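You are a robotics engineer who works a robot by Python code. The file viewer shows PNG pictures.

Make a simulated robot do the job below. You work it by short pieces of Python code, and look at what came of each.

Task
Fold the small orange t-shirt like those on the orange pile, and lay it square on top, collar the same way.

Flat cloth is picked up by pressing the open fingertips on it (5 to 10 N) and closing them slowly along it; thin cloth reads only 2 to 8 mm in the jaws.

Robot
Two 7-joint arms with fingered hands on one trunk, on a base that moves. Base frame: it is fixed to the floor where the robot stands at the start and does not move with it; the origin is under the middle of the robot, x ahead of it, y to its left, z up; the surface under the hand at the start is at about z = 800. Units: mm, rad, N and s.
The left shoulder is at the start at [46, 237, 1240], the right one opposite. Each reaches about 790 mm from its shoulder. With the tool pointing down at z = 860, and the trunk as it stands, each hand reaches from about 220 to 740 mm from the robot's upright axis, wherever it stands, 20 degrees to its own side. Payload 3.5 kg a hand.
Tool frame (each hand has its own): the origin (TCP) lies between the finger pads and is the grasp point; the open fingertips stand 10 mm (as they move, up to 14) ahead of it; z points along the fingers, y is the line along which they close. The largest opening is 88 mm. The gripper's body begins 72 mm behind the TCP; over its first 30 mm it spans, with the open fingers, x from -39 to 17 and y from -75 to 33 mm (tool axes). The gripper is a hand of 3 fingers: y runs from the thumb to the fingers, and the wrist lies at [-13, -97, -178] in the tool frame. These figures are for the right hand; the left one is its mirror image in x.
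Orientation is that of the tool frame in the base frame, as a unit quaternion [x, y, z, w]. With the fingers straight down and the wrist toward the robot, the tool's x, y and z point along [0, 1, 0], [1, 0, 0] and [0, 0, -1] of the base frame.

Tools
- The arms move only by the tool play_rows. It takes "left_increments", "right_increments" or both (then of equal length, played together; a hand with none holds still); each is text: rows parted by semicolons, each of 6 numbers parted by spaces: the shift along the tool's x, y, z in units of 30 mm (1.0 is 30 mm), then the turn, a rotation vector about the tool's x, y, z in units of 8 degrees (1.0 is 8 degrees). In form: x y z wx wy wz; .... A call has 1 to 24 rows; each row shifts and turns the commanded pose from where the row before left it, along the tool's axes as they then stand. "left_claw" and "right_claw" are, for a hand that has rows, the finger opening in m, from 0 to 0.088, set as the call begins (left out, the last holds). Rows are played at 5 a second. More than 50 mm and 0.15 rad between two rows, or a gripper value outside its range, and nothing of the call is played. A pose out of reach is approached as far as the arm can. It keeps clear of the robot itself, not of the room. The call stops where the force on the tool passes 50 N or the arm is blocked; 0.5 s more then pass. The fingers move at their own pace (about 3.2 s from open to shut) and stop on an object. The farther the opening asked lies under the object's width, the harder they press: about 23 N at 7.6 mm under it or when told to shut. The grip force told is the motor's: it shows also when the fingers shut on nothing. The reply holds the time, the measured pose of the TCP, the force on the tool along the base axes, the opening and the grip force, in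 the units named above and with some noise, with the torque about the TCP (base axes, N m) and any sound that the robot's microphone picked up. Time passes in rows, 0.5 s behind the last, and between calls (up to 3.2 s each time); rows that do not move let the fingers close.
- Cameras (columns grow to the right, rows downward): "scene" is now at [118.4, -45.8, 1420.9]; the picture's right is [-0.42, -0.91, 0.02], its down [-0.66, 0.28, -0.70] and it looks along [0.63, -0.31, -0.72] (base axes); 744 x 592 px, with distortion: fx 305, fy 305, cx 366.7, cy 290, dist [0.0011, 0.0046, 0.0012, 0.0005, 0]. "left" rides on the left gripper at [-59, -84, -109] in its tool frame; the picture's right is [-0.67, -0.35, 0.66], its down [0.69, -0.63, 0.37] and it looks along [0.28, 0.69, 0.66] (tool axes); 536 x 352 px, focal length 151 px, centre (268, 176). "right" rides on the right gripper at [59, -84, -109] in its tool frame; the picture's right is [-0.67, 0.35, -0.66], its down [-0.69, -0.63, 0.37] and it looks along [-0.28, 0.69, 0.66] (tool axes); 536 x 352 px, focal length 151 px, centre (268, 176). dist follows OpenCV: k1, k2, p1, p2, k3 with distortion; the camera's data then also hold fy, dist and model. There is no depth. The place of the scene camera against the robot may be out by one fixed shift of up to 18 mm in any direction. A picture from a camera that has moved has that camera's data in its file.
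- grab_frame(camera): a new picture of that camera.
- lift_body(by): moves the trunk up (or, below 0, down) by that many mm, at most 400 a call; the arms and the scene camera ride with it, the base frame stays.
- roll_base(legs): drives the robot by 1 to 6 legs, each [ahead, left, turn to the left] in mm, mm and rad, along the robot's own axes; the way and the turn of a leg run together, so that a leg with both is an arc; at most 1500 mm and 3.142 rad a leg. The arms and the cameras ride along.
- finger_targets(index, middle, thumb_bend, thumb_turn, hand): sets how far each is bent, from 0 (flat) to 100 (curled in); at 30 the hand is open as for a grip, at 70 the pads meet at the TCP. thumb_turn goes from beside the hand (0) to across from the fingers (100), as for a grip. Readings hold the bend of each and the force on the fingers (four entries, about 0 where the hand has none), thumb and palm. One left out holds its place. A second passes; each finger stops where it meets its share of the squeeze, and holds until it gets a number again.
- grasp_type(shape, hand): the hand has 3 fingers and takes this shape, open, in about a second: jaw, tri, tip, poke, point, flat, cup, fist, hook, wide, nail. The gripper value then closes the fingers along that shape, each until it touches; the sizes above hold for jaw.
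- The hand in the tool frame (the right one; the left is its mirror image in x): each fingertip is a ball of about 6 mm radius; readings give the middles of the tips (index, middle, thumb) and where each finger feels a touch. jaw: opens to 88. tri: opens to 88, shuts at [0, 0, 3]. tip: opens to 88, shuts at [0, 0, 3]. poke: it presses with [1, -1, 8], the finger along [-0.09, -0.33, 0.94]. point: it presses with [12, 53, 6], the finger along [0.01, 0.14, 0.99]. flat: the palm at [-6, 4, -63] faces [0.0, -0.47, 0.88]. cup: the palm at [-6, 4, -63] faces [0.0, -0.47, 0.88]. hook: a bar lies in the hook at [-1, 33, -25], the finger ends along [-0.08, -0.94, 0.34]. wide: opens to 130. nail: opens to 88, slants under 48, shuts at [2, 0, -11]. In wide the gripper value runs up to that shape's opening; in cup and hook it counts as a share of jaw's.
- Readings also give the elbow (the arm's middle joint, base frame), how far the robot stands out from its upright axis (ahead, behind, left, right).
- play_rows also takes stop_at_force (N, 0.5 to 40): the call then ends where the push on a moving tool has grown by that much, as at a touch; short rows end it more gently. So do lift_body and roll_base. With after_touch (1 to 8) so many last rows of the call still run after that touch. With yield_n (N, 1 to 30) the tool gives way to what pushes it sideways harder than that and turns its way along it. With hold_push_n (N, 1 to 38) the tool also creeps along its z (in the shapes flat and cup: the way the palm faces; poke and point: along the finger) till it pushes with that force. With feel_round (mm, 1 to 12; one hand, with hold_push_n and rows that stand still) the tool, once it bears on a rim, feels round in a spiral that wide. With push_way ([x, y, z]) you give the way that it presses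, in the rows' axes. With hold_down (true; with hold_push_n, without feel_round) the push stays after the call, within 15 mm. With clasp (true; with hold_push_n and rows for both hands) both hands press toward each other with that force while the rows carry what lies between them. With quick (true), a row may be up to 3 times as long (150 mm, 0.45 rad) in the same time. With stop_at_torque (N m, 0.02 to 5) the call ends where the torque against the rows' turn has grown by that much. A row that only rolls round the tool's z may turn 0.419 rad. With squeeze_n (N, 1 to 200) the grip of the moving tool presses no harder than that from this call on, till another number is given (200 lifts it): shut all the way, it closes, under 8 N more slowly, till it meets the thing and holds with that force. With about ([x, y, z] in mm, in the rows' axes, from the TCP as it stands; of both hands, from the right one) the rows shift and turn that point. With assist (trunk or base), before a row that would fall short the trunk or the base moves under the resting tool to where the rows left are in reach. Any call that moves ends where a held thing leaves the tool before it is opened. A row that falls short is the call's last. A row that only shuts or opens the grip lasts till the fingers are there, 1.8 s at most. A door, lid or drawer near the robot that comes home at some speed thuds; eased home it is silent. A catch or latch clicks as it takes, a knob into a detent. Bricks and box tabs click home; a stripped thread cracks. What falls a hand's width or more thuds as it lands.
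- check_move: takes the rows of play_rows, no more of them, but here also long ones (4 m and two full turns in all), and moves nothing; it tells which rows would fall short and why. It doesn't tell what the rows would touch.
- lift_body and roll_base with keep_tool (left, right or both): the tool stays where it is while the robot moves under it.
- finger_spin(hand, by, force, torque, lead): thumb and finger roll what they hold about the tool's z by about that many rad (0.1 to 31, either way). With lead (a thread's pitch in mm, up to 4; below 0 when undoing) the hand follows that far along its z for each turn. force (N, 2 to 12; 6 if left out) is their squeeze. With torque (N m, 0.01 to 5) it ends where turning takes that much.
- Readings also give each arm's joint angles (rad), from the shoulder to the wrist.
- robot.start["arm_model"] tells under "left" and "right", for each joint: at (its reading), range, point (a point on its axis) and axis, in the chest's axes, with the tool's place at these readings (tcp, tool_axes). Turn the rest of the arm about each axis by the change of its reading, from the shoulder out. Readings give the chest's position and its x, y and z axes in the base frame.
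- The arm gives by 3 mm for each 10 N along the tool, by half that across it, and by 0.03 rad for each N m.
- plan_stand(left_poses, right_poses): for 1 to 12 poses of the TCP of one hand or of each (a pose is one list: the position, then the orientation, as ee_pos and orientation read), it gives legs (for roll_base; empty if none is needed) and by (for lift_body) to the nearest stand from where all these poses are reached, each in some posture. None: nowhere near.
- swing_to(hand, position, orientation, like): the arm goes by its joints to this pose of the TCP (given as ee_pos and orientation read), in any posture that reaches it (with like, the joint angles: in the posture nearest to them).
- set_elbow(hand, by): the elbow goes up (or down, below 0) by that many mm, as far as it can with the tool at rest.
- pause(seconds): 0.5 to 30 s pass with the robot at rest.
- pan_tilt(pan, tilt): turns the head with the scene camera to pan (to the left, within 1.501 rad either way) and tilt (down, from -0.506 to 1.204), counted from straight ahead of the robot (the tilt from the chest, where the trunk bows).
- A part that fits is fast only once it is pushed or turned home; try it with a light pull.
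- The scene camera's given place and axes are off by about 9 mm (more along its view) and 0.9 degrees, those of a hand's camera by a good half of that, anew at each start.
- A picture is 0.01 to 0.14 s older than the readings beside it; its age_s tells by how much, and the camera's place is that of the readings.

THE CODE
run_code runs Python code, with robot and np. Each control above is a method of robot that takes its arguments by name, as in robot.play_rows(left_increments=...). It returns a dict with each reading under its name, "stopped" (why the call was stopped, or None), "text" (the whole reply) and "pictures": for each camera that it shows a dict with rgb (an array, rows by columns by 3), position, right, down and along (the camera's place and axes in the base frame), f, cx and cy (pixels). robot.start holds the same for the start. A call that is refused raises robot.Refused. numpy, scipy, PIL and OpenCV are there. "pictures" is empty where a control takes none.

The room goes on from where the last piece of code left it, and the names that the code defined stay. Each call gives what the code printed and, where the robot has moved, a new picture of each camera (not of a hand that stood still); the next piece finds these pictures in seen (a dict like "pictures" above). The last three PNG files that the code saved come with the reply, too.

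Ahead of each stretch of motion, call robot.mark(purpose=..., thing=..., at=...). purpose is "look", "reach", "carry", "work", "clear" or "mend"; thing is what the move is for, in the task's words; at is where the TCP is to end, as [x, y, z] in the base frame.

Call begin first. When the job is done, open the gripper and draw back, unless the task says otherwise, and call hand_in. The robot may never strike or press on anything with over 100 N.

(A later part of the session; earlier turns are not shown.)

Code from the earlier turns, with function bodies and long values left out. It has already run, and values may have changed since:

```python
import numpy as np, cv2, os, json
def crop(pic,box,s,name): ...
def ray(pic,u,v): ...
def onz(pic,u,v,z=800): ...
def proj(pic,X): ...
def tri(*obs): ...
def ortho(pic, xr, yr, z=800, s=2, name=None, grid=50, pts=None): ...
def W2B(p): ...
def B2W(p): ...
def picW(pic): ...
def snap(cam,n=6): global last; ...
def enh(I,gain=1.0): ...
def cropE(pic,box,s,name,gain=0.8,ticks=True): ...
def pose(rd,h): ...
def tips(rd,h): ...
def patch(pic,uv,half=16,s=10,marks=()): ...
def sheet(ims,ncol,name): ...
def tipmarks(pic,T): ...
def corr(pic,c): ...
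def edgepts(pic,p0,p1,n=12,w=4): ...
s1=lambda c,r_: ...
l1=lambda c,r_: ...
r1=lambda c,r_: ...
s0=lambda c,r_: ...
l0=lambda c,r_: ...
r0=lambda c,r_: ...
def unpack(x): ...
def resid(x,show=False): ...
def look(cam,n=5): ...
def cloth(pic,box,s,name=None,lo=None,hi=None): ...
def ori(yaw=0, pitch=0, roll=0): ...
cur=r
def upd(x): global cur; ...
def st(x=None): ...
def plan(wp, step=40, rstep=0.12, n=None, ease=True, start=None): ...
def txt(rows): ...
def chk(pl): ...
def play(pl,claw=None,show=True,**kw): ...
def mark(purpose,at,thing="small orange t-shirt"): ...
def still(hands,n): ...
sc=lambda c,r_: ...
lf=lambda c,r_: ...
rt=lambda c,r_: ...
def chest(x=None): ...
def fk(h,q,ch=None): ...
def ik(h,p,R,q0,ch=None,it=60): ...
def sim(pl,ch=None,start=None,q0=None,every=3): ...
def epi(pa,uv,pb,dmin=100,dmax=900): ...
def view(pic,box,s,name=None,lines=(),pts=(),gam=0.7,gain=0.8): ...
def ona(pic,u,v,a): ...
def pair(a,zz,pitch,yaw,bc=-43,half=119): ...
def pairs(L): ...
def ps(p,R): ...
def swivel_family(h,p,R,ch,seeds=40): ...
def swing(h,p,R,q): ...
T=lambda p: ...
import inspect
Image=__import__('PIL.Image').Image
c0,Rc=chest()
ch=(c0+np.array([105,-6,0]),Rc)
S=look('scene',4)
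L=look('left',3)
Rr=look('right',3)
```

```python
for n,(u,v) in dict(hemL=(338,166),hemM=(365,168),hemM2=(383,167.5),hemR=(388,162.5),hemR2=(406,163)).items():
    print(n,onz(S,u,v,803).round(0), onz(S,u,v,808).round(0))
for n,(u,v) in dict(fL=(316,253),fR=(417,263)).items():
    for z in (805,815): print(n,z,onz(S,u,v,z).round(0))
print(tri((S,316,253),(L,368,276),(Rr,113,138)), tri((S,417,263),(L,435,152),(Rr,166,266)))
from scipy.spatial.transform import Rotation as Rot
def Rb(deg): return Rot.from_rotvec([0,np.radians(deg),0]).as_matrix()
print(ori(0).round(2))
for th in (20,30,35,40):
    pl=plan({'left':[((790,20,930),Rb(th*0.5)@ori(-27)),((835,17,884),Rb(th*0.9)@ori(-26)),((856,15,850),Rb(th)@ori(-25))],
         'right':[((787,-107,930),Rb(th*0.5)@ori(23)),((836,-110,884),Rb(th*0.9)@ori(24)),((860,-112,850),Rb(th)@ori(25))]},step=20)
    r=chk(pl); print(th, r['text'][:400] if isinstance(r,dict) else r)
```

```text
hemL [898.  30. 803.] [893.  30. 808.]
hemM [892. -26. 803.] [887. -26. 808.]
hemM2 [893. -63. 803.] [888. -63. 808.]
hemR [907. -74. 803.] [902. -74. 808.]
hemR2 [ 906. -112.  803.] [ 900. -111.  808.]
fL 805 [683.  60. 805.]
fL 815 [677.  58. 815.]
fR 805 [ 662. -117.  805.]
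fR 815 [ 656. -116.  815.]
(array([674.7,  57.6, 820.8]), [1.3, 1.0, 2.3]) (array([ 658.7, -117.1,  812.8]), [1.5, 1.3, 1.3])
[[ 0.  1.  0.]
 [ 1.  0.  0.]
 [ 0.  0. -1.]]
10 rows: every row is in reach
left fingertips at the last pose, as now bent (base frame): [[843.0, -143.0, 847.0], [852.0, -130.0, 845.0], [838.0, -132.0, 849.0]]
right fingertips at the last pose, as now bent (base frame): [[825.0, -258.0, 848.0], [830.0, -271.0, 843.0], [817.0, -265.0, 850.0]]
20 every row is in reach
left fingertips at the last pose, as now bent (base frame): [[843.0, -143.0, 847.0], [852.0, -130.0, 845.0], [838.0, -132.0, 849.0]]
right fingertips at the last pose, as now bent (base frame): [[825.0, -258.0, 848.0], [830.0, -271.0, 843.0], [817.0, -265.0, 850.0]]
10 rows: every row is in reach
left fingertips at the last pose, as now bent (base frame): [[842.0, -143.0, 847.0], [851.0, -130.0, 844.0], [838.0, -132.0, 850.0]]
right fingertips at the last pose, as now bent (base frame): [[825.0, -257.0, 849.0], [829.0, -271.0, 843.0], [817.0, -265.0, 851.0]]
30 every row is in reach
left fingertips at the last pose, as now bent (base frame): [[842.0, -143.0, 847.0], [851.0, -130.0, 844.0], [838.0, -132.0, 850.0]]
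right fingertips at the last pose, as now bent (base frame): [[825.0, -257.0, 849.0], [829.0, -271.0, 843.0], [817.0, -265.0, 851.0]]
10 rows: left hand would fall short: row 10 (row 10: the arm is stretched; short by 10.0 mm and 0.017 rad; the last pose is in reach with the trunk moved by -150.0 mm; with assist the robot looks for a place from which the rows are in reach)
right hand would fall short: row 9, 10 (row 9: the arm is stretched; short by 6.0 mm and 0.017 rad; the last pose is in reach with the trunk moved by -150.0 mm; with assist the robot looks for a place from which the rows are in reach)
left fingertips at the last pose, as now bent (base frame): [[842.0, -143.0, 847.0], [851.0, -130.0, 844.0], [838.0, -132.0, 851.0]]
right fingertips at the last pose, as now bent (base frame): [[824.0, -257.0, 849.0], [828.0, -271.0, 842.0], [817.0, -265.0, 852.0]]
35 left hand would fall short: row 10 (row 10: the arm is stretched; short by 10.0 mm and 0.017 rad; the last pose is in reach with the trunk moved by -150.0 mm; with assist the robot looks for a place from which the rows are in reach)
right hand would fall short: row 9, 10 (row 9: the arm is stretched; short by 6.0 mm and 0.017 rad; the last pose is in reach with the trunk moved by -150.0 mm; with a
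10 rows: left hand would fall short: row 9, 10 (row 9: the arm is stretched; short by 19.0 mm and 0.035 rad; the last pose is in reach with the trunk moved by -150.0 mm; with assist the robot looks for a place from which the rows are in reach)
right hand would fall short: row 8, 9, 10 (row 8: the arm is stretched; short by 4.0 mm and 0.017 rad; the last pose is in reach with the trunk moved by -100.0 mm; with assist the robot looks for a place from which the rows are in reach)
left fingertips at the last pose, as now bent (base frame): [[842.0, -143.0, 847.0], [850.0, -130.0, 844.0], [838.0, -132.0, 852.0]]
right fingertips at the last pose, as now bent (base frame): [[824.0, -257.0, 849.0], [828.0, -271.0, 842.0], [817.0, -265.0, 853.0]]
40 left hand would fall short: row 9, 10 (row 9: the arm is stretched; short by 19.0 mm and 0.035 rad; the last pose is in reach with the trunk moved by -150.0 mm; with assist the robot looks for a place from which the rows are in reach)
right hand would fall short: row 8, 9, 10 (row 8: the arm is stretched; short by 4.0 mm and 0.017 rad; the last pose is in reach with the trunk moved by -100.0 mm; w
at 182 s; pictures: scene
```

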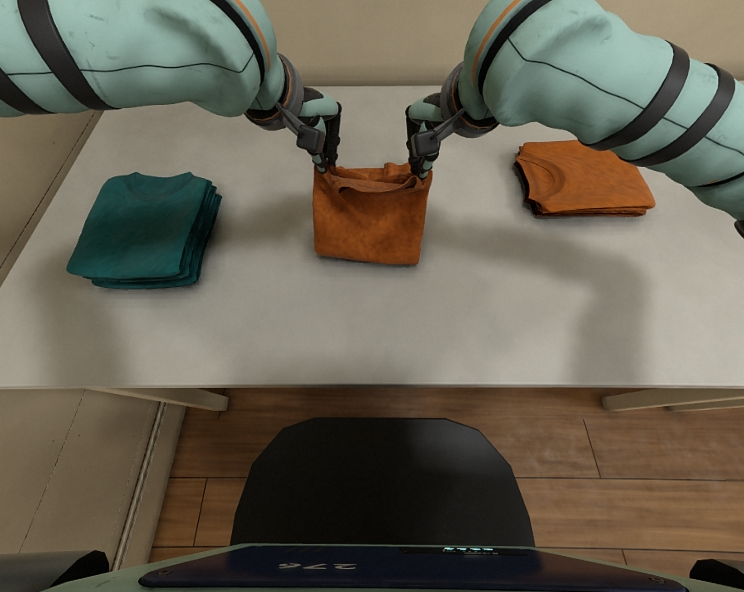

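```python
th=28
pl=plan({'left':[((788,20,930),Rb(th*0.5)@ori(-27)),((830,17,886),Rb(th*0.9)@ori(-26)),((850,14,850),Rb(th)@ori(-25))],
         'right':[((783,-107,930),Rb(th*0.5)@ori(23)),((828,-110,886),Rb(th*0.9)@ori(24)),((850,-113,850),Rb(th)@ori(25))]},step=16)
r=chk(pl)
if 'every row is in reach' in (r['text'] if isinstance(r,dict) else r):
    play(pl)
    S=look('scene',4); L=look('left',3); Rr=look('right',3)
    view(S,(270,90,470,290),5,'s.png')
    view(L,(210,80,450,320),4,'l.png')
    view(Rr,(90,80,330,320),4,'r.png')
```

```text
12 rows: every row is in reach
left fingertips at the last pose, as now bent (base frame): [[836.0, -143.0, 847.0], [845.0, -130.0, 844.0], [832.0, -132.0, 850.0]]
right fingertips at the last pose, as now bent (base frame): [[815.0, -257.0, 849.0], [819.0, -270.0, 843.0], [807.0, -264.0, 851.0]]
t 185.2 stopped None
  left [850.6  13.8 849.6] y [ 0.8  -0.43 -0.43] z [-0.47  0.   -0.88] F [-0.8 -0.3  0.1] open 0.0 grip 12.8 ff [0.1, 0.0, 0.0, 0.0, 0.0, 0.0] q [1.57, 0.46, -1.25, 0.74, 2.06, -1.46, 0.61] elb [ 606.  203. 1081.]
  right [ 850.9 -112.4  849.5] y [ 0.8   0.42 -0.43] z [-0.47 -0.   -0.88] F [0.4 0.3 1.4] open 0.0 grip 22.6 ff [0.0, 0.1, 0.0, 0.0, 0.1, 0.0] q [1.44, 0.38, -0.82, 0.74, 1.74, -1.68, 0.67] elb [ 598. -291. 1047.]
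   ["left joints allow a turn about the tool's z of: [0.349, -0.873]", "right joints allow a turn about the tool's z of: [0.873, -0.349]"]
at 185 s; pictures: scene, right, left, s.png, l.png, r.png
```

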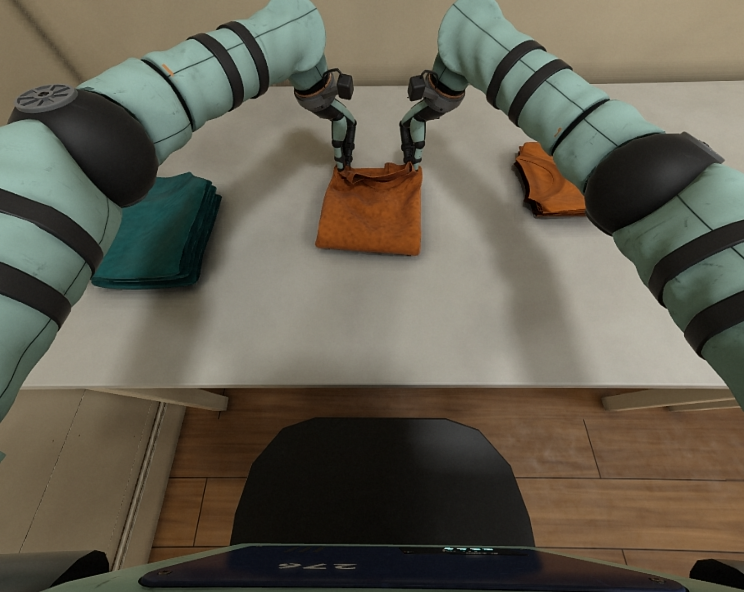

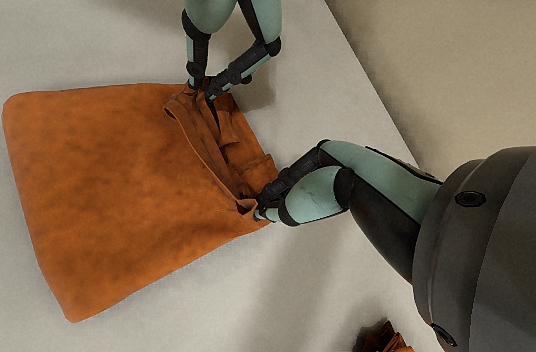

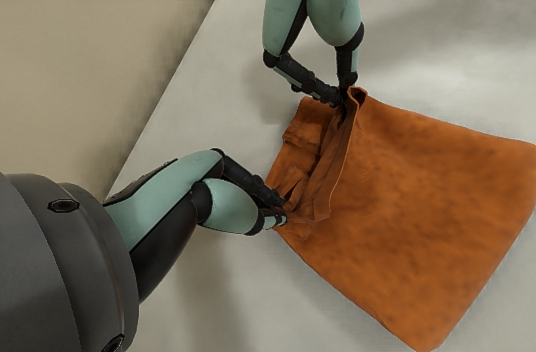

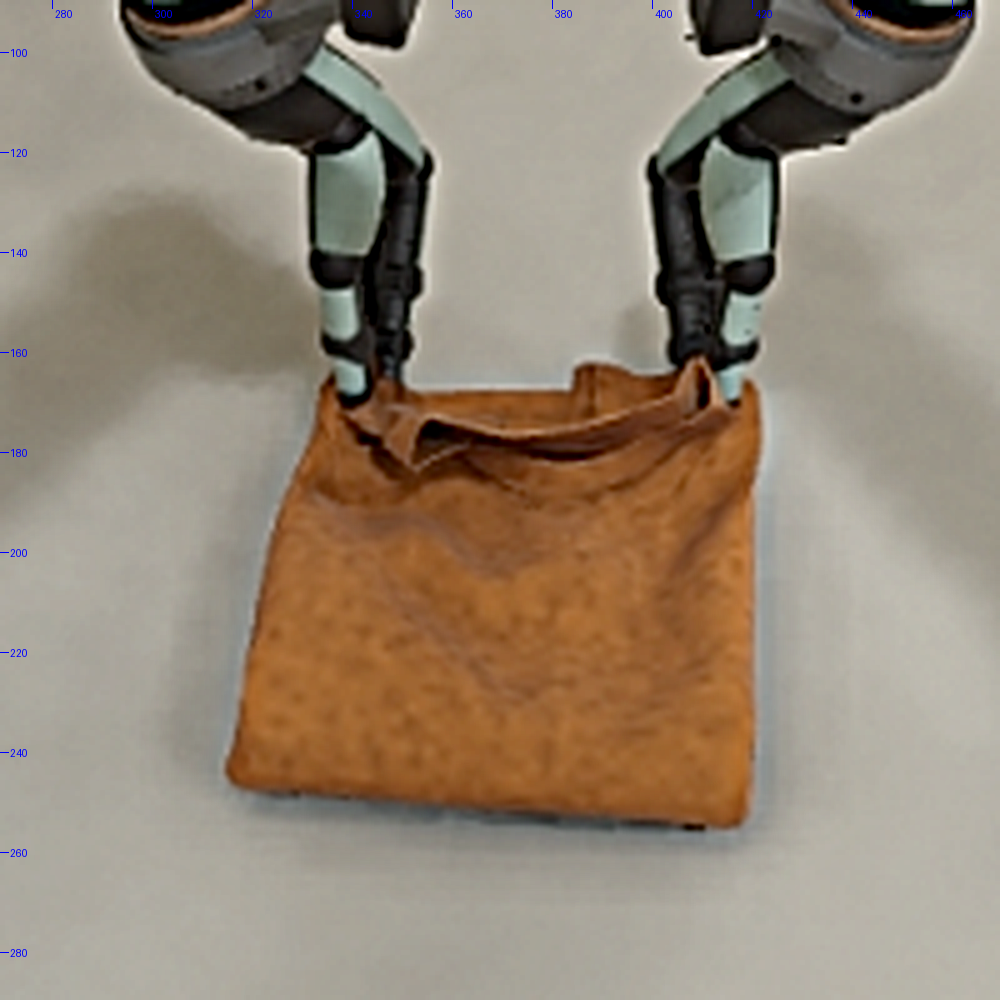

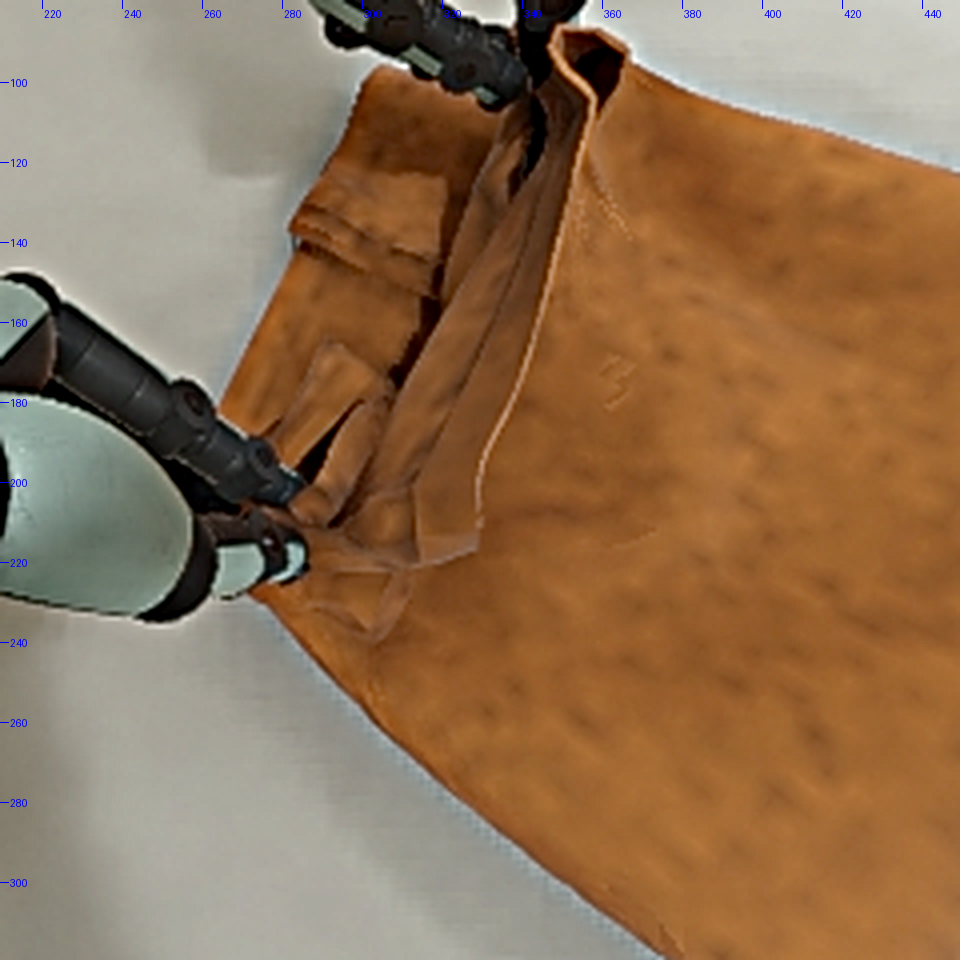

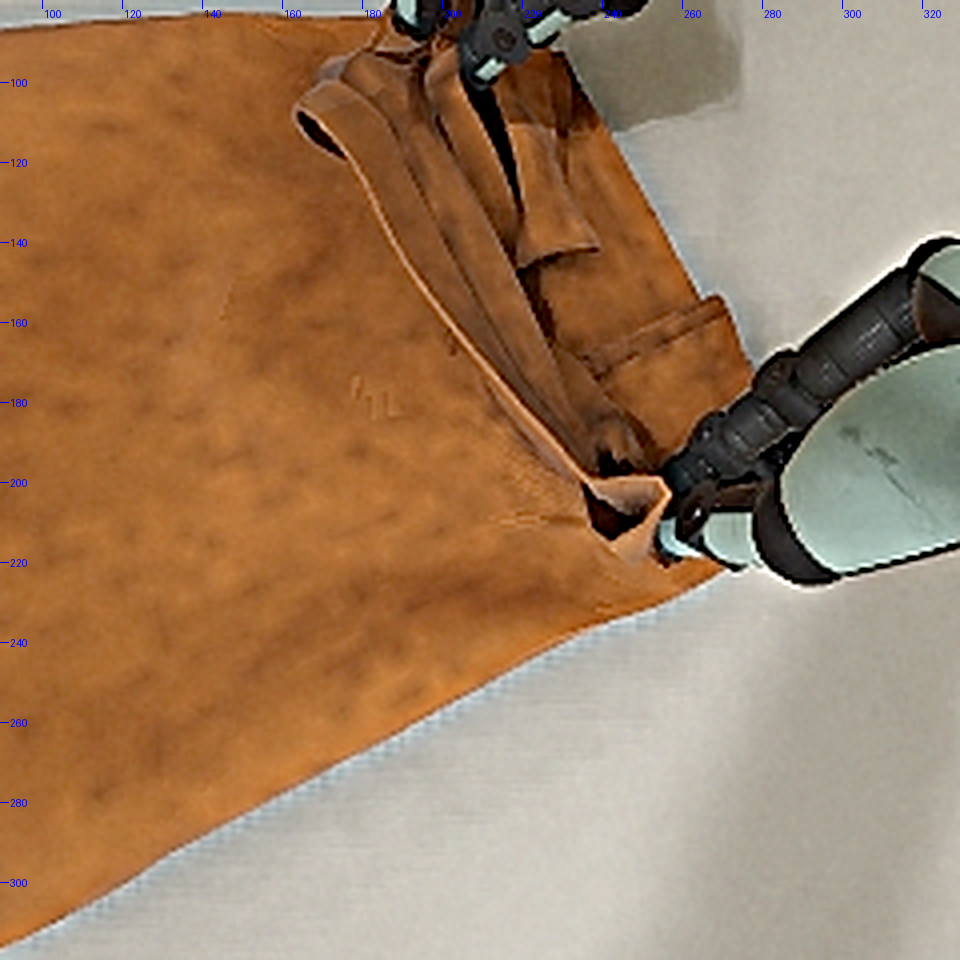

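```python
for n,(u,v) in dict(fL=(316,246),fR=(418,254),hemM=(365,167.5),hemR=(388,162.5)).items():
    for z in (803,810): print(n,z,onz(S,u,v,z).round(0))
print('fR',tri((S,418,254),(Rr,72,322)),'fL',tri((S,316,246),(Rr,5,100)))
print('npL',tri((S,352,183),(Rr,163.5,107),(L,328,216)))
print('npR',tri((S,410,162),(Rr,256,202),(L,348,89)))
print('hem corner R',tri((L,303,97),(Rr,287,190)) )
print('hem flapR',tri((L,282,137),(Rr,269,154),(S,385,163)) )
for h in ('left','right'): print(h,np.round(tips(cur,h),0))
ortho(S,(650,950),(-200,100),812,3,'o.png',50)
```

```text
fL 803 [700.  62. 803.]
fL 810 [695.  60. 810.]
fR 803 [ 682. -121.  803.]
fR 810 [ 678. -119.  810.]
hemM 803 [894. -26. 803.]
hemM 810 [886. -26. 810.]
hemR 803 [908. -74. 803.]
hemR 810 [900. -73. 810.]
fR (array([ 677.8, -120.8,  810.3]), [1.4, 1.4]) fL (array([697.8,  64.3, 811.6]), [5.0, 5.0])
npL (array([807.1,  -1.7, 850.5]), [2.9, 3.7, 1.2])
npR (array([ 838.2, -107.2,  864.9]), [1.3, 0.9, 1.5])
hem corner R (array([ 886.7, -116.2,  825. ]), [0.3, 0.3])
hem flapR (array([893. , -66.2, 813.7]), [1.6, 0.6, 1.0])
left [[848.   7. 847.]
 [855.  22. 843.]
 [844.  18. 850.]]
right [[ 848. -108.  848.]
 [ 855. -120.  842.]
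 [ 840. -117.  851.]]
at 185 s; pictures: o.png
```

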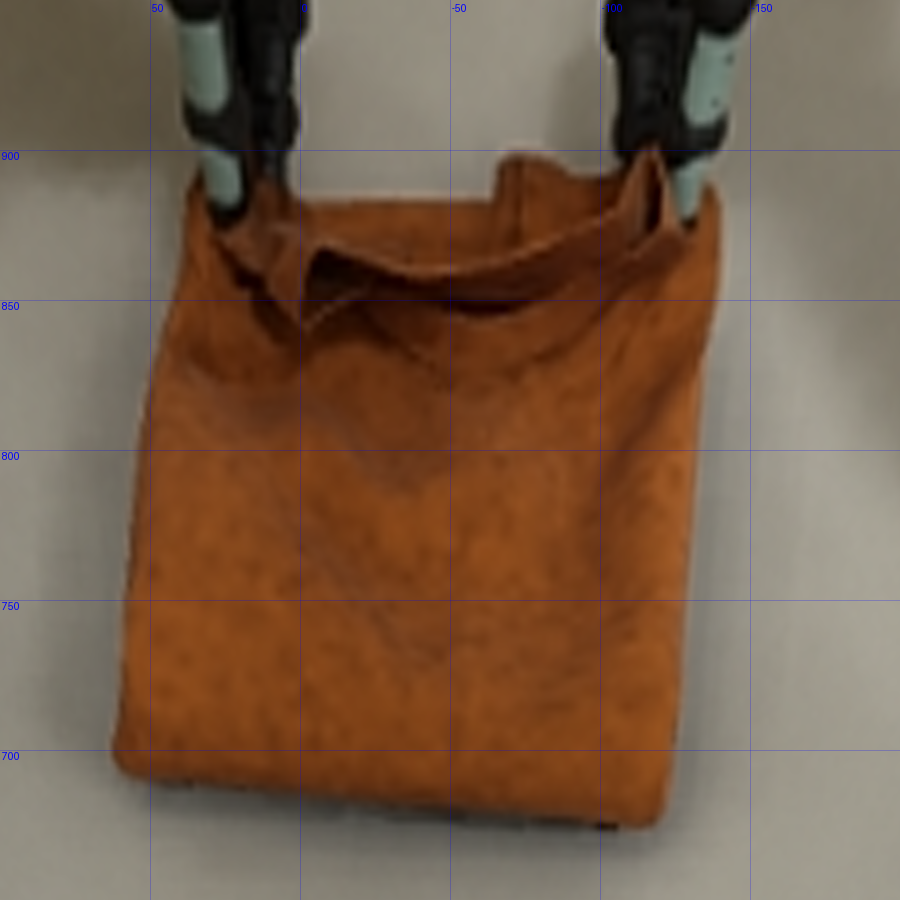

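```python
mark('clear',(850,-49,915))
pl=plan({'left':[((851,14,843),Rb(26)@ori(-25))],'right':[((853,-113,843),Rb(26)@ori(25))]},n=5)
play(pl,claw={'left':30,'right':30},show=False)
pl=plan({'left':[((854,16,875),Rb(20)@ori(-25)),((850,30,915),Rb(0)@ori(-25))],'right':[((856,-115,875),Rb(20)@ori(25)),((850,-130,915),Rb(0)@ori(25))]},step=14)
play(pl)
S=look('scene',4); L=look('left',3); Rr=look('right',3)
view(S,(280,110,460,290),5,'s.png')
view(L,(230,100,430,300),5,'l.png')
view(Rr,(110,100,310,300),5,'r.png')
```

```text
t 189.0 stopped None
  left [849.1  29.6 915.5] y [ 0.91 -0.42  0.  ] z [ 0.  0. -1.] F [ 0.4 -1.6 -0.5] open 30.9 grip 0.0 ff [0.0, 0.0, 0.0, 0.0, 0.0, 0.0] q [1.6, 0.84, -1.34, 1.51, 1.48, -1.1, 1.02] elb [ 584.  306. 1125.]
  right [ 848.1 -130.6  915.1] y [0.91 0.42 0.  ] z [ 0. -0. -1.] F [ 1.6 -0.1  0.3] open 29.9 grip 0.1 ff [0.0, 0.0, 0.0, 0.0, 0.1, 0.1] q [1.29, 0.69, -0.82, 1.5, 1.35, -1.48, 0.95] elb [ 574. -393. 1036.]
   ["left joints allow a turn about the tool's z of: [1.396, -1.92]", "right joints allow a turn about the tool's z of: [1.571, -1.396]"]
at 189 s; pictures: scene, right, left, s.png, l.png, r.png
```

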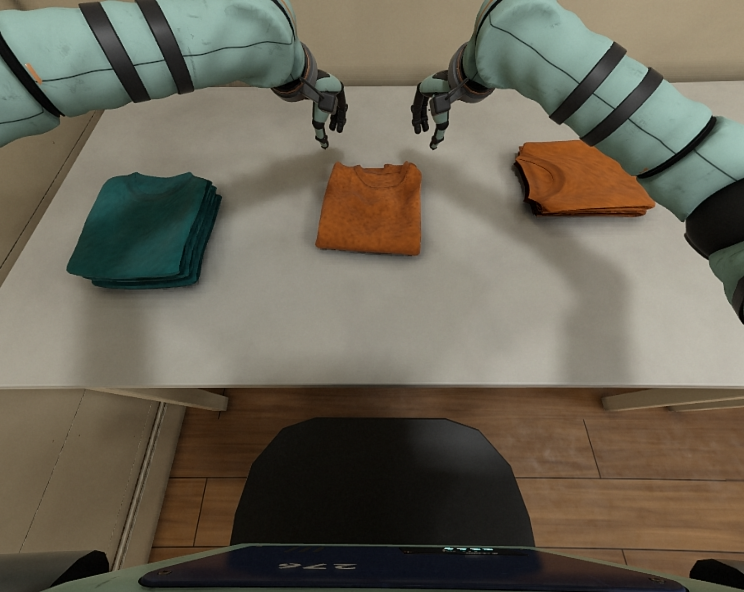

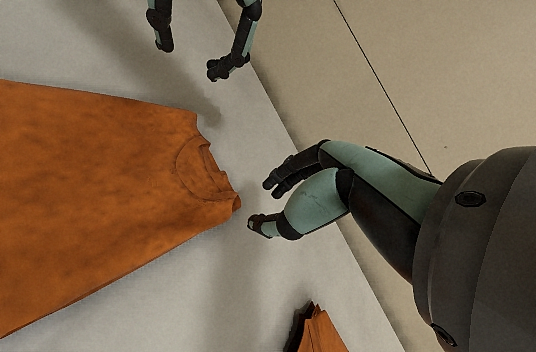

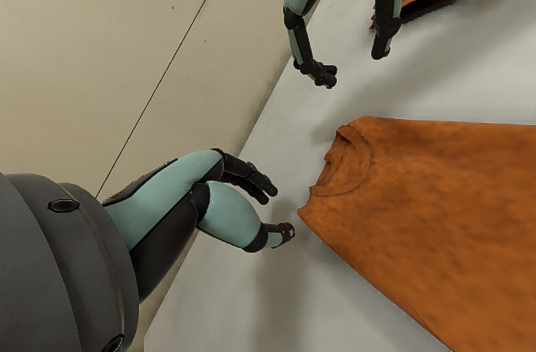

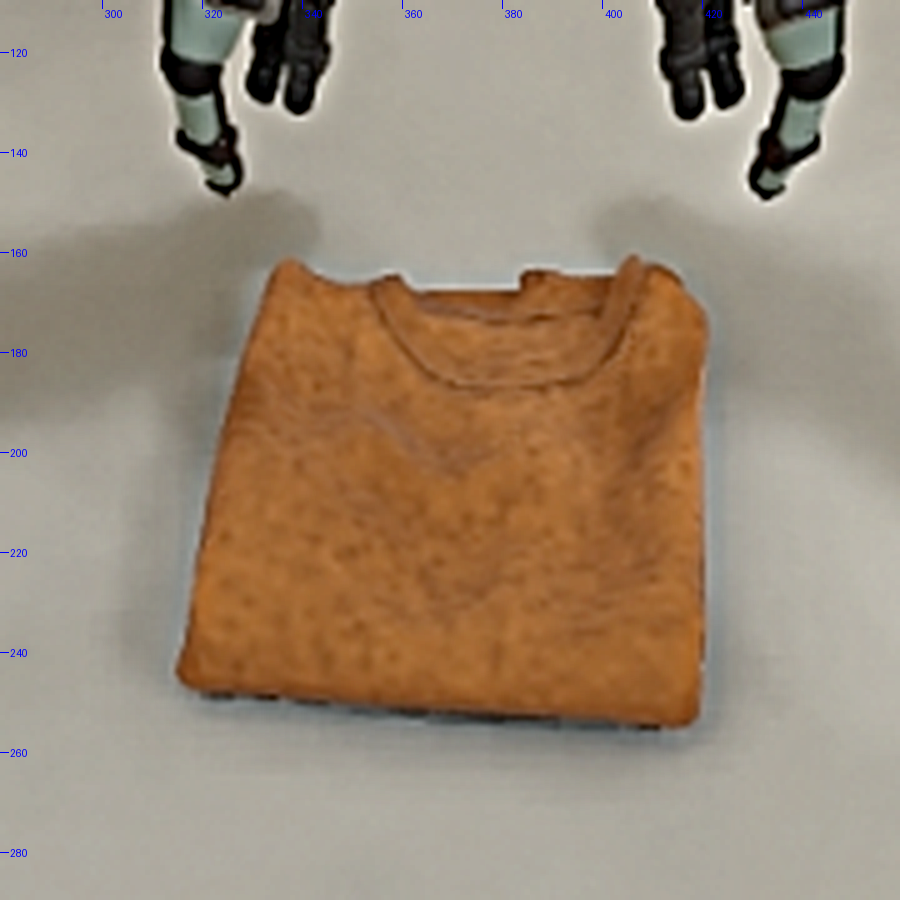

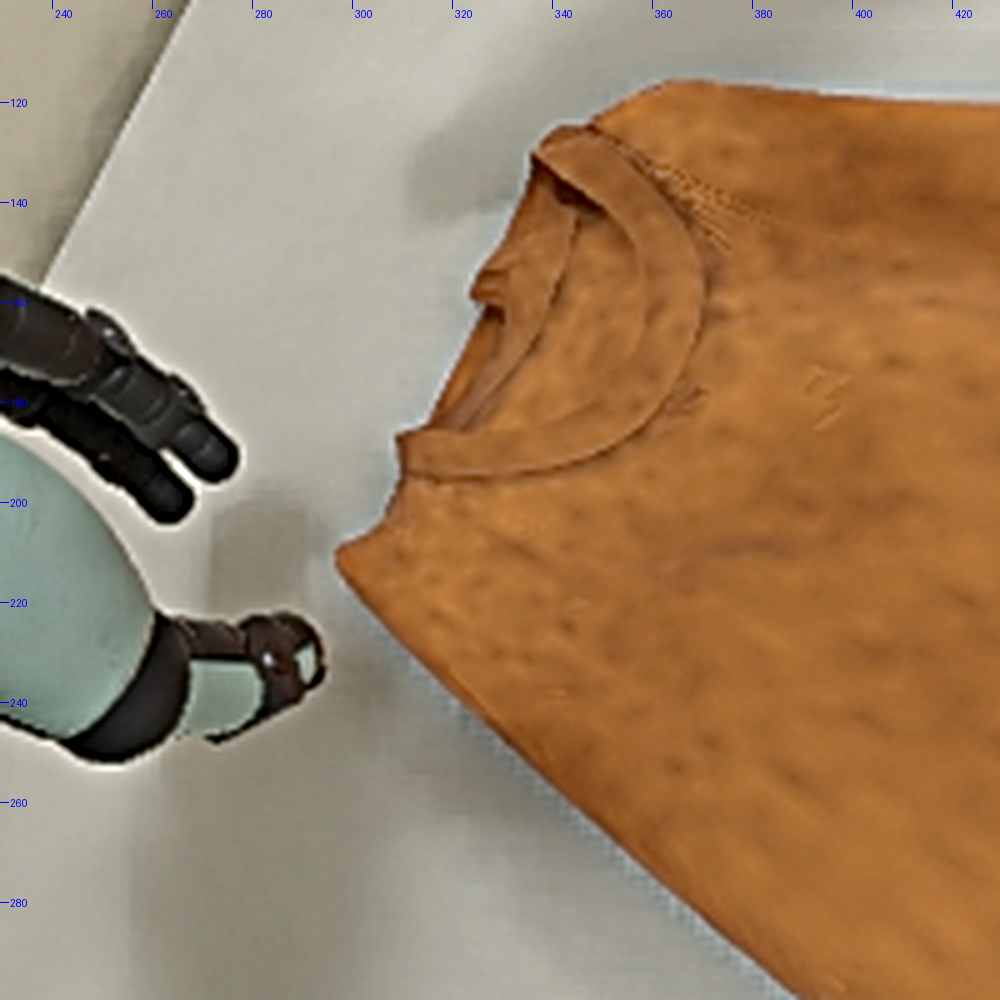

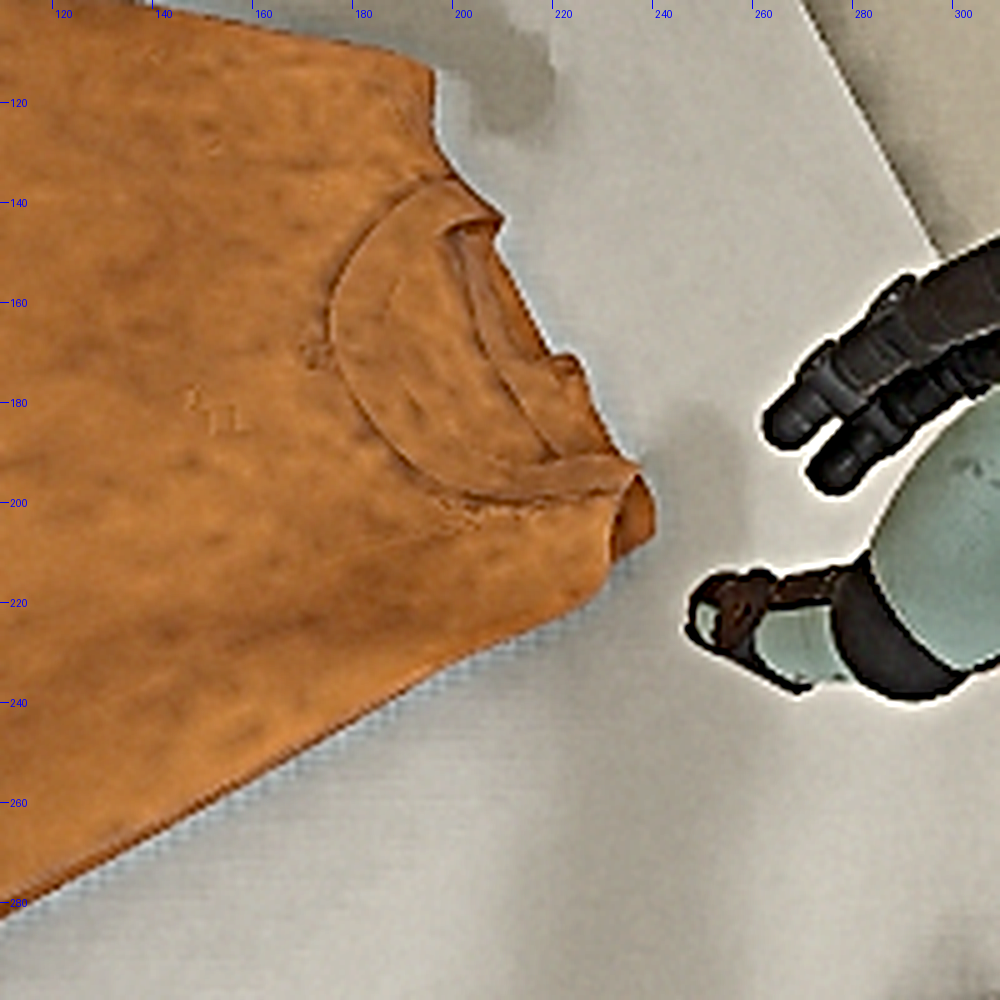

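```python
S=look('scene',6)
ortho(S,(650,950),(-200,100),812,3,'o.png',50)
ortho(S,(700,1000),(-590,-290),828,3,'o2.png',50)
ortho(L,(650,950),(-200,100),812,3,'o3.png',50)
print('npL',tri((S,359,164.5),(L,309,187),(Rr,210,143)))
print('npR',tri((S,406,160.5),(L,336,131),(Rr,237,194.5)))
print('shL',tri((S,337.5,161.5),(L,297,211),(Rr,196,113)))
print('shR',tri((S,421,173),(L,364,115.5),(Rr,227,220)))
print('neck bottom',tri((S,380,187.5),(L,368,168),(Rr,180,180)))
```

```text
npL (array([897. , -13. , 808.1]), [0.6, 0.6, 0.7])
npR (array([ 889.1, -109.5,  822.8]), [1.5, 0.6, 1.4])
shL (array([884.2,  29.2, 828.1]), [1.0, 0.8, 1.5])
shR (array([ 857.3, -136.2,  821.7]), [0.3, 1.7, 1.9])
neck bottom (array([824.9, -59.8, 818.1]), [4.5, 2.8, 1.8])
at 189 s; pictures: o.png, o2.png, o3.png
```

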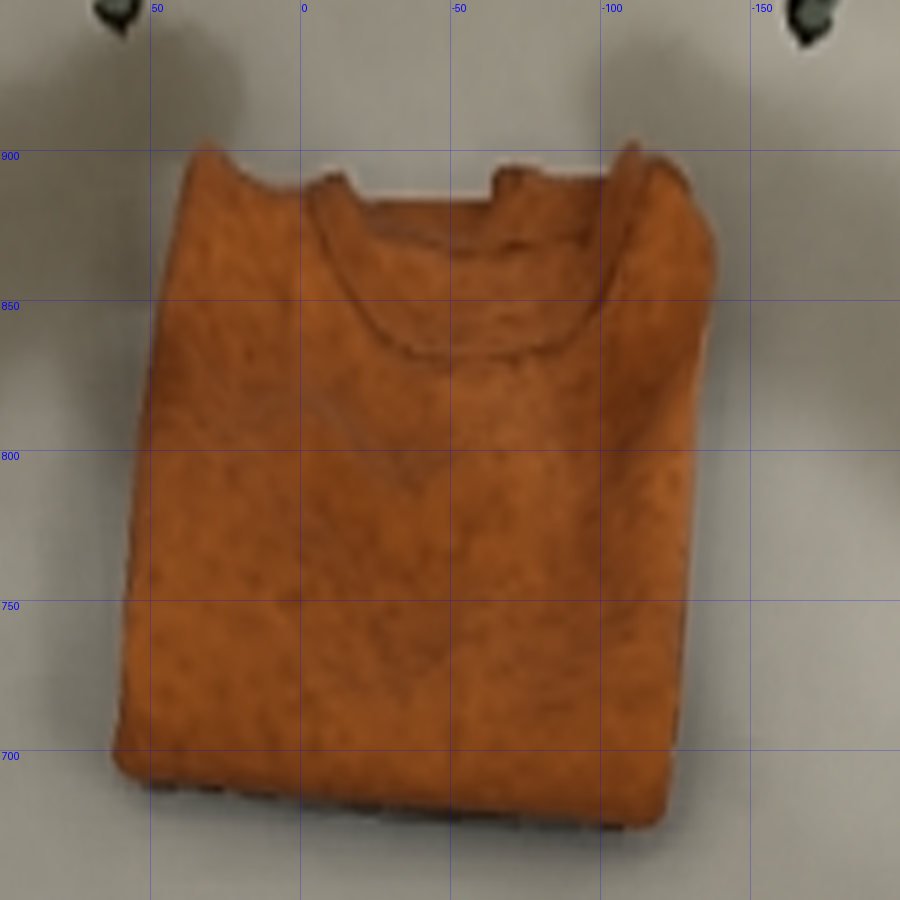

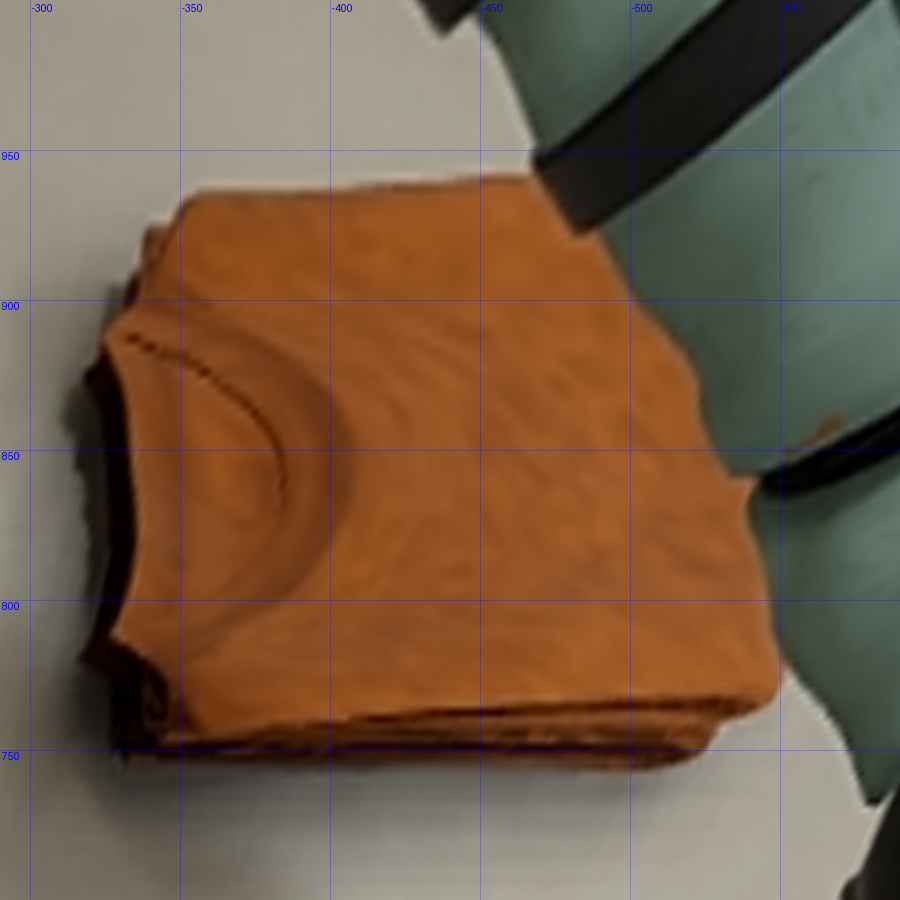

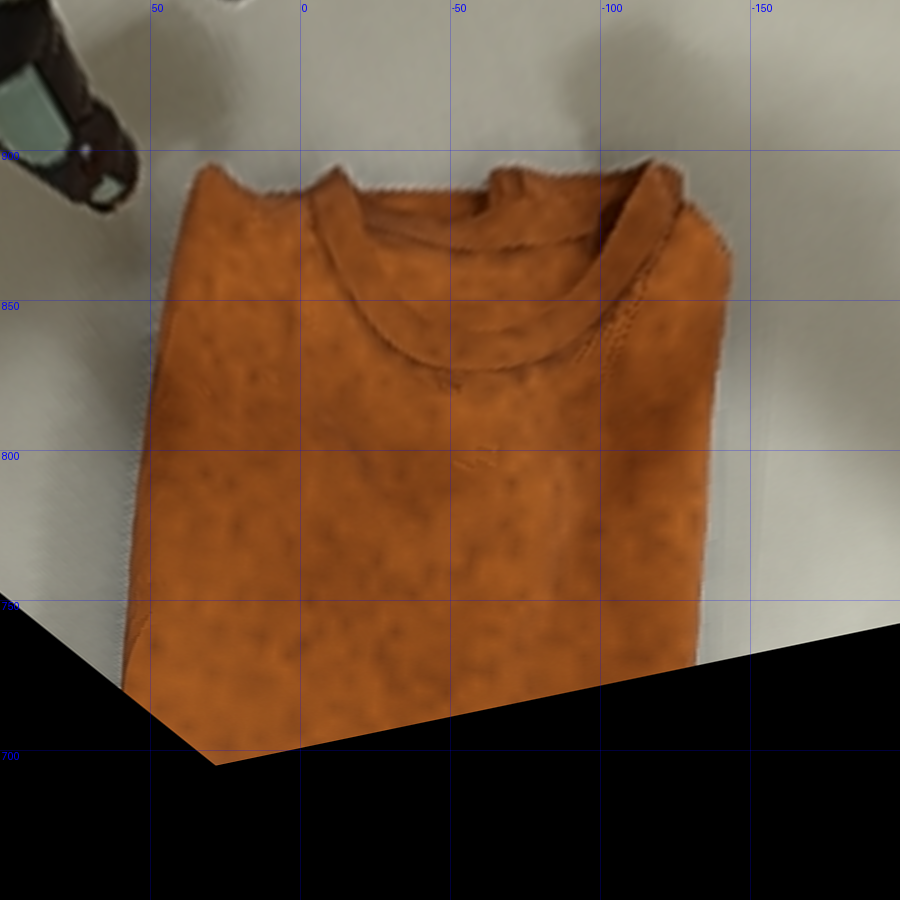

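```python
for n,(u,v) in dict(footR=(603,403),footR2=(668,405),footL=(228,404)).items(): print(n,onz(S,u,v,0).round(0))
for z in (150,250,300):
    print(z,[onz(S,u,v,z).round(0) for (u,v) in ((315,418),(420,418),(487,436),(512,465),(535,540),(232,540))])
am=robot.start['arm_model']['right']
print([ (j['range']) for j in (am['joints'] if 'joints' in am else am)] if True else '')
c0,Rc=chest()
def tst(h,p,R,ch,q0=None):
    q0=np.array(cur[h+'_joint angles']) if q0 is None else q0
    r=ik(h,np.array(p,float),R,q0,ch); return r
for roll in (0,-10,-15):
    for pit in (0,12):
        r=tst('right',(693,-31,817),ori(-6,pit,roll),(c0,Rc)); print('pick',roll,pit,np.round(r[0],2),round(r[1],1),round(r[2],3))
for db in (-260,-320,-380):
    ch=(c0+np.array([0,db,0]),Rc)
    for roll in (-10,-15,-20):
        out=[]
        for p,pit in (((847,-310,1030),12),((850,-420,950),12),((855,-530,850),15)):
            r=tst('right',p,ori(92,pit,roll),ch); out.append((np.round(r[0],2).tolist(),round(r[1],1),round(r[2],2)))
        print(db,roll); [print('   ',o) for o in out]
```

```text
footR [ 510. -937.    0.]
footR2 [  505. -1180.     0.]
footL [503. 518.   0.]
150 [array([446., 149., 150.]), array([ 446., -204.,  150.]), array([ 392., -420.,  150.]), array([ 311., -484.,  150.]), array([ 124., -511.,  150.]), array([120., 366., 150.])]
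250 [array([441., 133., 250.]), array([ 441., -189.,  250.]), array([ 392., -385.,  250.]), array([ 318., -444.,  250.]), array([ 148., -468.,  250.]), array([144., 330., 250.])]
300 [array([438., 125., 300.]), array([ 439., -181.,  300.]), array([ 392., -368.,  300.]), array([ 321., -424.,  300.]), array([ 160., -447.,  300.]), array([157., 312., 300.])]
Traceback (most recent call last):
  File "code92", line 5, in <module>
    print([ (j['range']) for j in (am['joints'] if 'joints' in am else am)] if True else '')
             ~^^^^^^^^^
TypeError: string indices must be integers, not 'str'
at 189 s; pictures: none, as the robot has not moved
```

```python
st()
am=robot.start['arm_model']['right']
print(am.get('range') if isinstance(am,dict) else am)
c0,Rc=chest()
def tst(h,p,R,ch,q0=None):
    q0=np.array(cur[h+'_joint angles']) if q0 is None else q0
    r=ik(h,np.array(p,float),R,q0,ch); return r
for roll in (0,-10,-15):
    for pit in (0,12):
        r=tst('right',(693,-31,817),ori(-6,pit,roll),(c0,Rc)); print('pick',roll,pit,np.round(r[0],2),round(r[1],1),round(r[2],3))
for db in (-260,-320,-380):
    ch=(c0+np.array([0,db,0]),Rc)
    for roll in (-10,-15,-20):
        out=[]
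        for p,pit in (((847,-310,1030),12),((850,-420,950),12),((855,-530,850),15)):
            r=tst('right',p,ori(92,pit,roll),ch); out.append((np.round(r[0],2).tolist(),round(r[1],1),round(r[2],2)))
        print(db,roll); [print('   ',o) for o in out]
```

```text
t 189.0 stopped None
  left [849.1  29.6 915.5] y [ 0.91 -0.42  0.  ] z [ 0.  0. -1.] F [ 0.4 -1.6 -0.5] open 30.9 grip 0.0 ff [0.0, 0.0, 0.0, 0.0, 0.0, 0.0] q [1.6, 0.84, -1.34, 1.51, 1.48, -1.1, 1.02] elb [ 584.  306. 1125.]
  right [ 848.1 -130.6  915.1] y [0.91 0.42 0.  ] z [ 0. -0. -1.] F [ 1.6 -0.1  0.3] open 29.9 grip 0.1 ff [0.0, 0.0, 0.0, 0.0, 0.1, 0.1] q [1.29, 0.69, -0.82, 1.5, 1.35, -1.48, 0.95] elb [ 574. -393. 1036.]
   ["left joints allow a turn about the tool's z of: [1.396, -1.92]", "right joints allow a turn about the tool's z of: [1.571, -1.396]"]
[[-1.15192, 2.96706], [-0.40143, 2.56563], [-2.56563, 2.56563], [0.03491, 2.51327], [-2.86234, 2.86234], [-2.86234, 2.86234], [-3.00197, 3.00197]]
pick 0 0 [ 1.13  0.37 -1.1   1.84  1.15 -2.21  2.28] 0.0 0.0
pick 0 12 [ 1.    0.32 -1.1   1.9   0.82 -2.26  2.24] 0.0 0.0
pick -10 0 [ 1.2   0.3  -1.14  1.74  1.3  -2.41  2.35] 0.0 0.0
pick -10 12 [ 1.05  0.23 -1.12  1.8   0.97 -2.5   2.32] 0.1 0.0
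pick -15 0 [ 1.23  0.26 -1.16  1.68  1.38 -2.51  2.39] 0.0 0.0
pick -15 12 [ 1.05  0.18 -1.11  1.73  1.03 -2.62  2.35] 0.0 0.0
-260 -10
    ([1.51, 0.51, -0.61, 1.04, 2.12, -1.57, -0.48], np.float64(0.2), np.float64(0.0))
    ([1.28, 0.68, -0.58, 1.1, 2.21, -1.58, -0.7], np.float64(0.1), np.float64(0.0))
    ([1.13, 0.71, -0.51, 0.79, 2.35, -1.67, -1.11], np.float64(0.0), np.float64(0.0))
-260 -15
    ([1.47, 0.55, -0.62, 1.16, 2.04, -1.48, -0.49], np.float64(0.2), np.float64(0.0))
    ([1.23, 0.72, -0.58, 1.21, 2.14, -1.47, -0.74], np.float64(0.1), np.float64(0.0))
    ([1.06, 0.76, -0.5, 0.93, 2.31, -1.54, -1.16], np.float64(0.0), np.float64(0.0))
-260 -20
    ([1.43, 0.58, -0.64, 1.26, 1.95, -1.38, -0.5], np.float64(0.1), np.float64(0.0))
    ([1.19, 0.76, -0.59, 1.31, 2.07, -1.36, -0.77], np.float64(0.1), np.float64(0.0))
    ([1.0, 0.79, -0.5, 1.05, 2.26, -1.42, -1.21], np.float64(0.0), np.float64(0.0))
-320 -10
    ([1.58, 0.37, -0.63, 0.92, 2.03, -1.51, -0.49], np.float64(0.2), np.float64(0.0))
    ([1.33, 0.58, -0.62, 1.09, 2.12, -1.51, -0.65], np.float64(0.0), np.float64(0.0))
    ([1.13, 0.65, -0.55, 0.9, 2.26, -1.55, -1.04], np.float64(0.2), np.float64(0.0))
-320 -15
    ([1.54, 0.41, -0.65, 1.05, 1.95, -1.42, -0.48], np.float64(0.1), np.float64(0.0))
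    ([1.29, 0.61, -0.63, 1.2, 2.04, -1.4, -0.67], np.float64(0.0), np.float64(0.0))
    ([1.07, 0.69, -0.55, 1.03, 2.21, -1.42, -1.08], np.float64(0.0), np.float64(0.0))
-320 -20
    ([1.51, 0.44, -0.67, 1.16, 1.86, -1.33, -0.48], np.float64(0.1), np.float64(0.0))
    ([1.25, 0.65, -0.64, 1.3, 1.96, -1.29, -0.69], np.float64(0.0), np.float64(0.0))
    ([1.02, 0.73, -0.56, 1.13, 2.16, -1.29, -1.13], np.float64(0.0), np.float64(0.0))
-380 -10
    ([1.68, 0.2, -0.63, 0.7, 1.97, -1.45, -0.55], np.float64(0.0), np.float64(0.0))
    ([1.39, 0.45, -0.65, 1.02, 2.03, -1.44, -0.62], np.float64(0.0), np.float64(0.0))
    ([1.16, 0.57, -0.59, 0.94, 2.16, -1.44, -0.98], np.float64(0.0), np.float64(0.0))
-380 -15
    ([1.63, 0.25, -0.66, 0.87, 1.88, -1.36, -0.52], np.float64(0.2), np.float64(0.0))
    ([1.35, 0.49, -0.67, 1.14, 1.95, -1.34, -0.63], np.float64(0.0), np.float64(0.0))
    ([1.11, 0.61, -0.6, 1.06, 2.1, -1.32, -1.01], np.float64(0.1), np.float64(0.0))
-380 -20
    ([1.59, 0.29, -0.7, 0.99, 1.79, -1.28, -0.49], np.float64(0.1), np.float64(0.0))
    ([1.32, 0.53, -0.7, 1.24, 1.86, -1.24, -0.64], np.float64(0.0), np.float64(0.0))
    ([1.07, 0.65, -0.62, 1.17, 2.05, -1.19, -1.05], np.float64(0.1), np.float64(0.0))
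at 189 s; pictures: none, as the robot has not moved
```

```python
mark('reach',(691,-31,817))
Rp=ori(-6,8,-8)
pl=plan({'left':[((790,100,945),ori(-42)),((720,160,955),ori(-58))],
         'right':[((760,-75,900),ori(8,4,-4)),((691,-31,850),Rp)]},step=22)
r=chk(pl)
if 'every row is in reach' in r['text']:
    play(pl,claw={'right':36})
    S=look('scene',4); L=look('left',3); Rr=look('right',3)
    view(S,(280,130,460,310),5,'s.png')
    print(np.round(tips(cur,'right'),0))
    ortho(Rr,(620,800),(-130,70),808,4,'r.png',20)
    ortho(L,(620,800),(-130,70),808,4,'l.png',20)
```

```text
11 rows: every row is in reach
left fingertips at the last pose, as now bent (base frame): [[741.0, 8.0, 952.0], [754.0, 13.0, 952.0], [730.0, 50.0, 952.0]]
right fingertips at the last pose, as now bent (base frame): [[697.0, -155.0, 848.0], [693.0, -168.0, 851.0], [655.0, -148.0, 844.0]]
t 192.2 stopped None
  left [720.7 160.4 955.5] y [ 0.53 -0.85 -0.  ] z [ 0.  0. -1.] F [ 0.2 -1.9 -1.1] open 30.9 grip 0.1 ff [0.2, 0.1, 0.0, 0.0, 0.0, 0.0] q [1.37, 1.43, -1.11, 1.96, 2.06, -1.03, 0.07] elb [ 466.  443. 1150.]
  right [691.5 -29.7 850.3] y [ 0.98 -0.1   0.14] z [ 0.13 -0.15 -0.98] F [ 1.3 -1.1  1.5] open 35.4 grip 0.1 ff [0.0, 0.0, 0.1, 0.1, 0.0, 0.0] q [1.23, 0.32, -1.16, 1.86, 1.31, -2.55, 2.51] elb [ 570. -292.  973.]
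   ["left joints allow a turn about the tool's z of: [1.222, -1.92]", "right joints allow a turn about the tool's z of: [0.175, -4.014]"]
[[717. -29. 850.]
 [714. -41. 851.]
 [667. -27. 844.]]
at 192 s; pictures: scene, right, left, s.png, r.png, l.png
```

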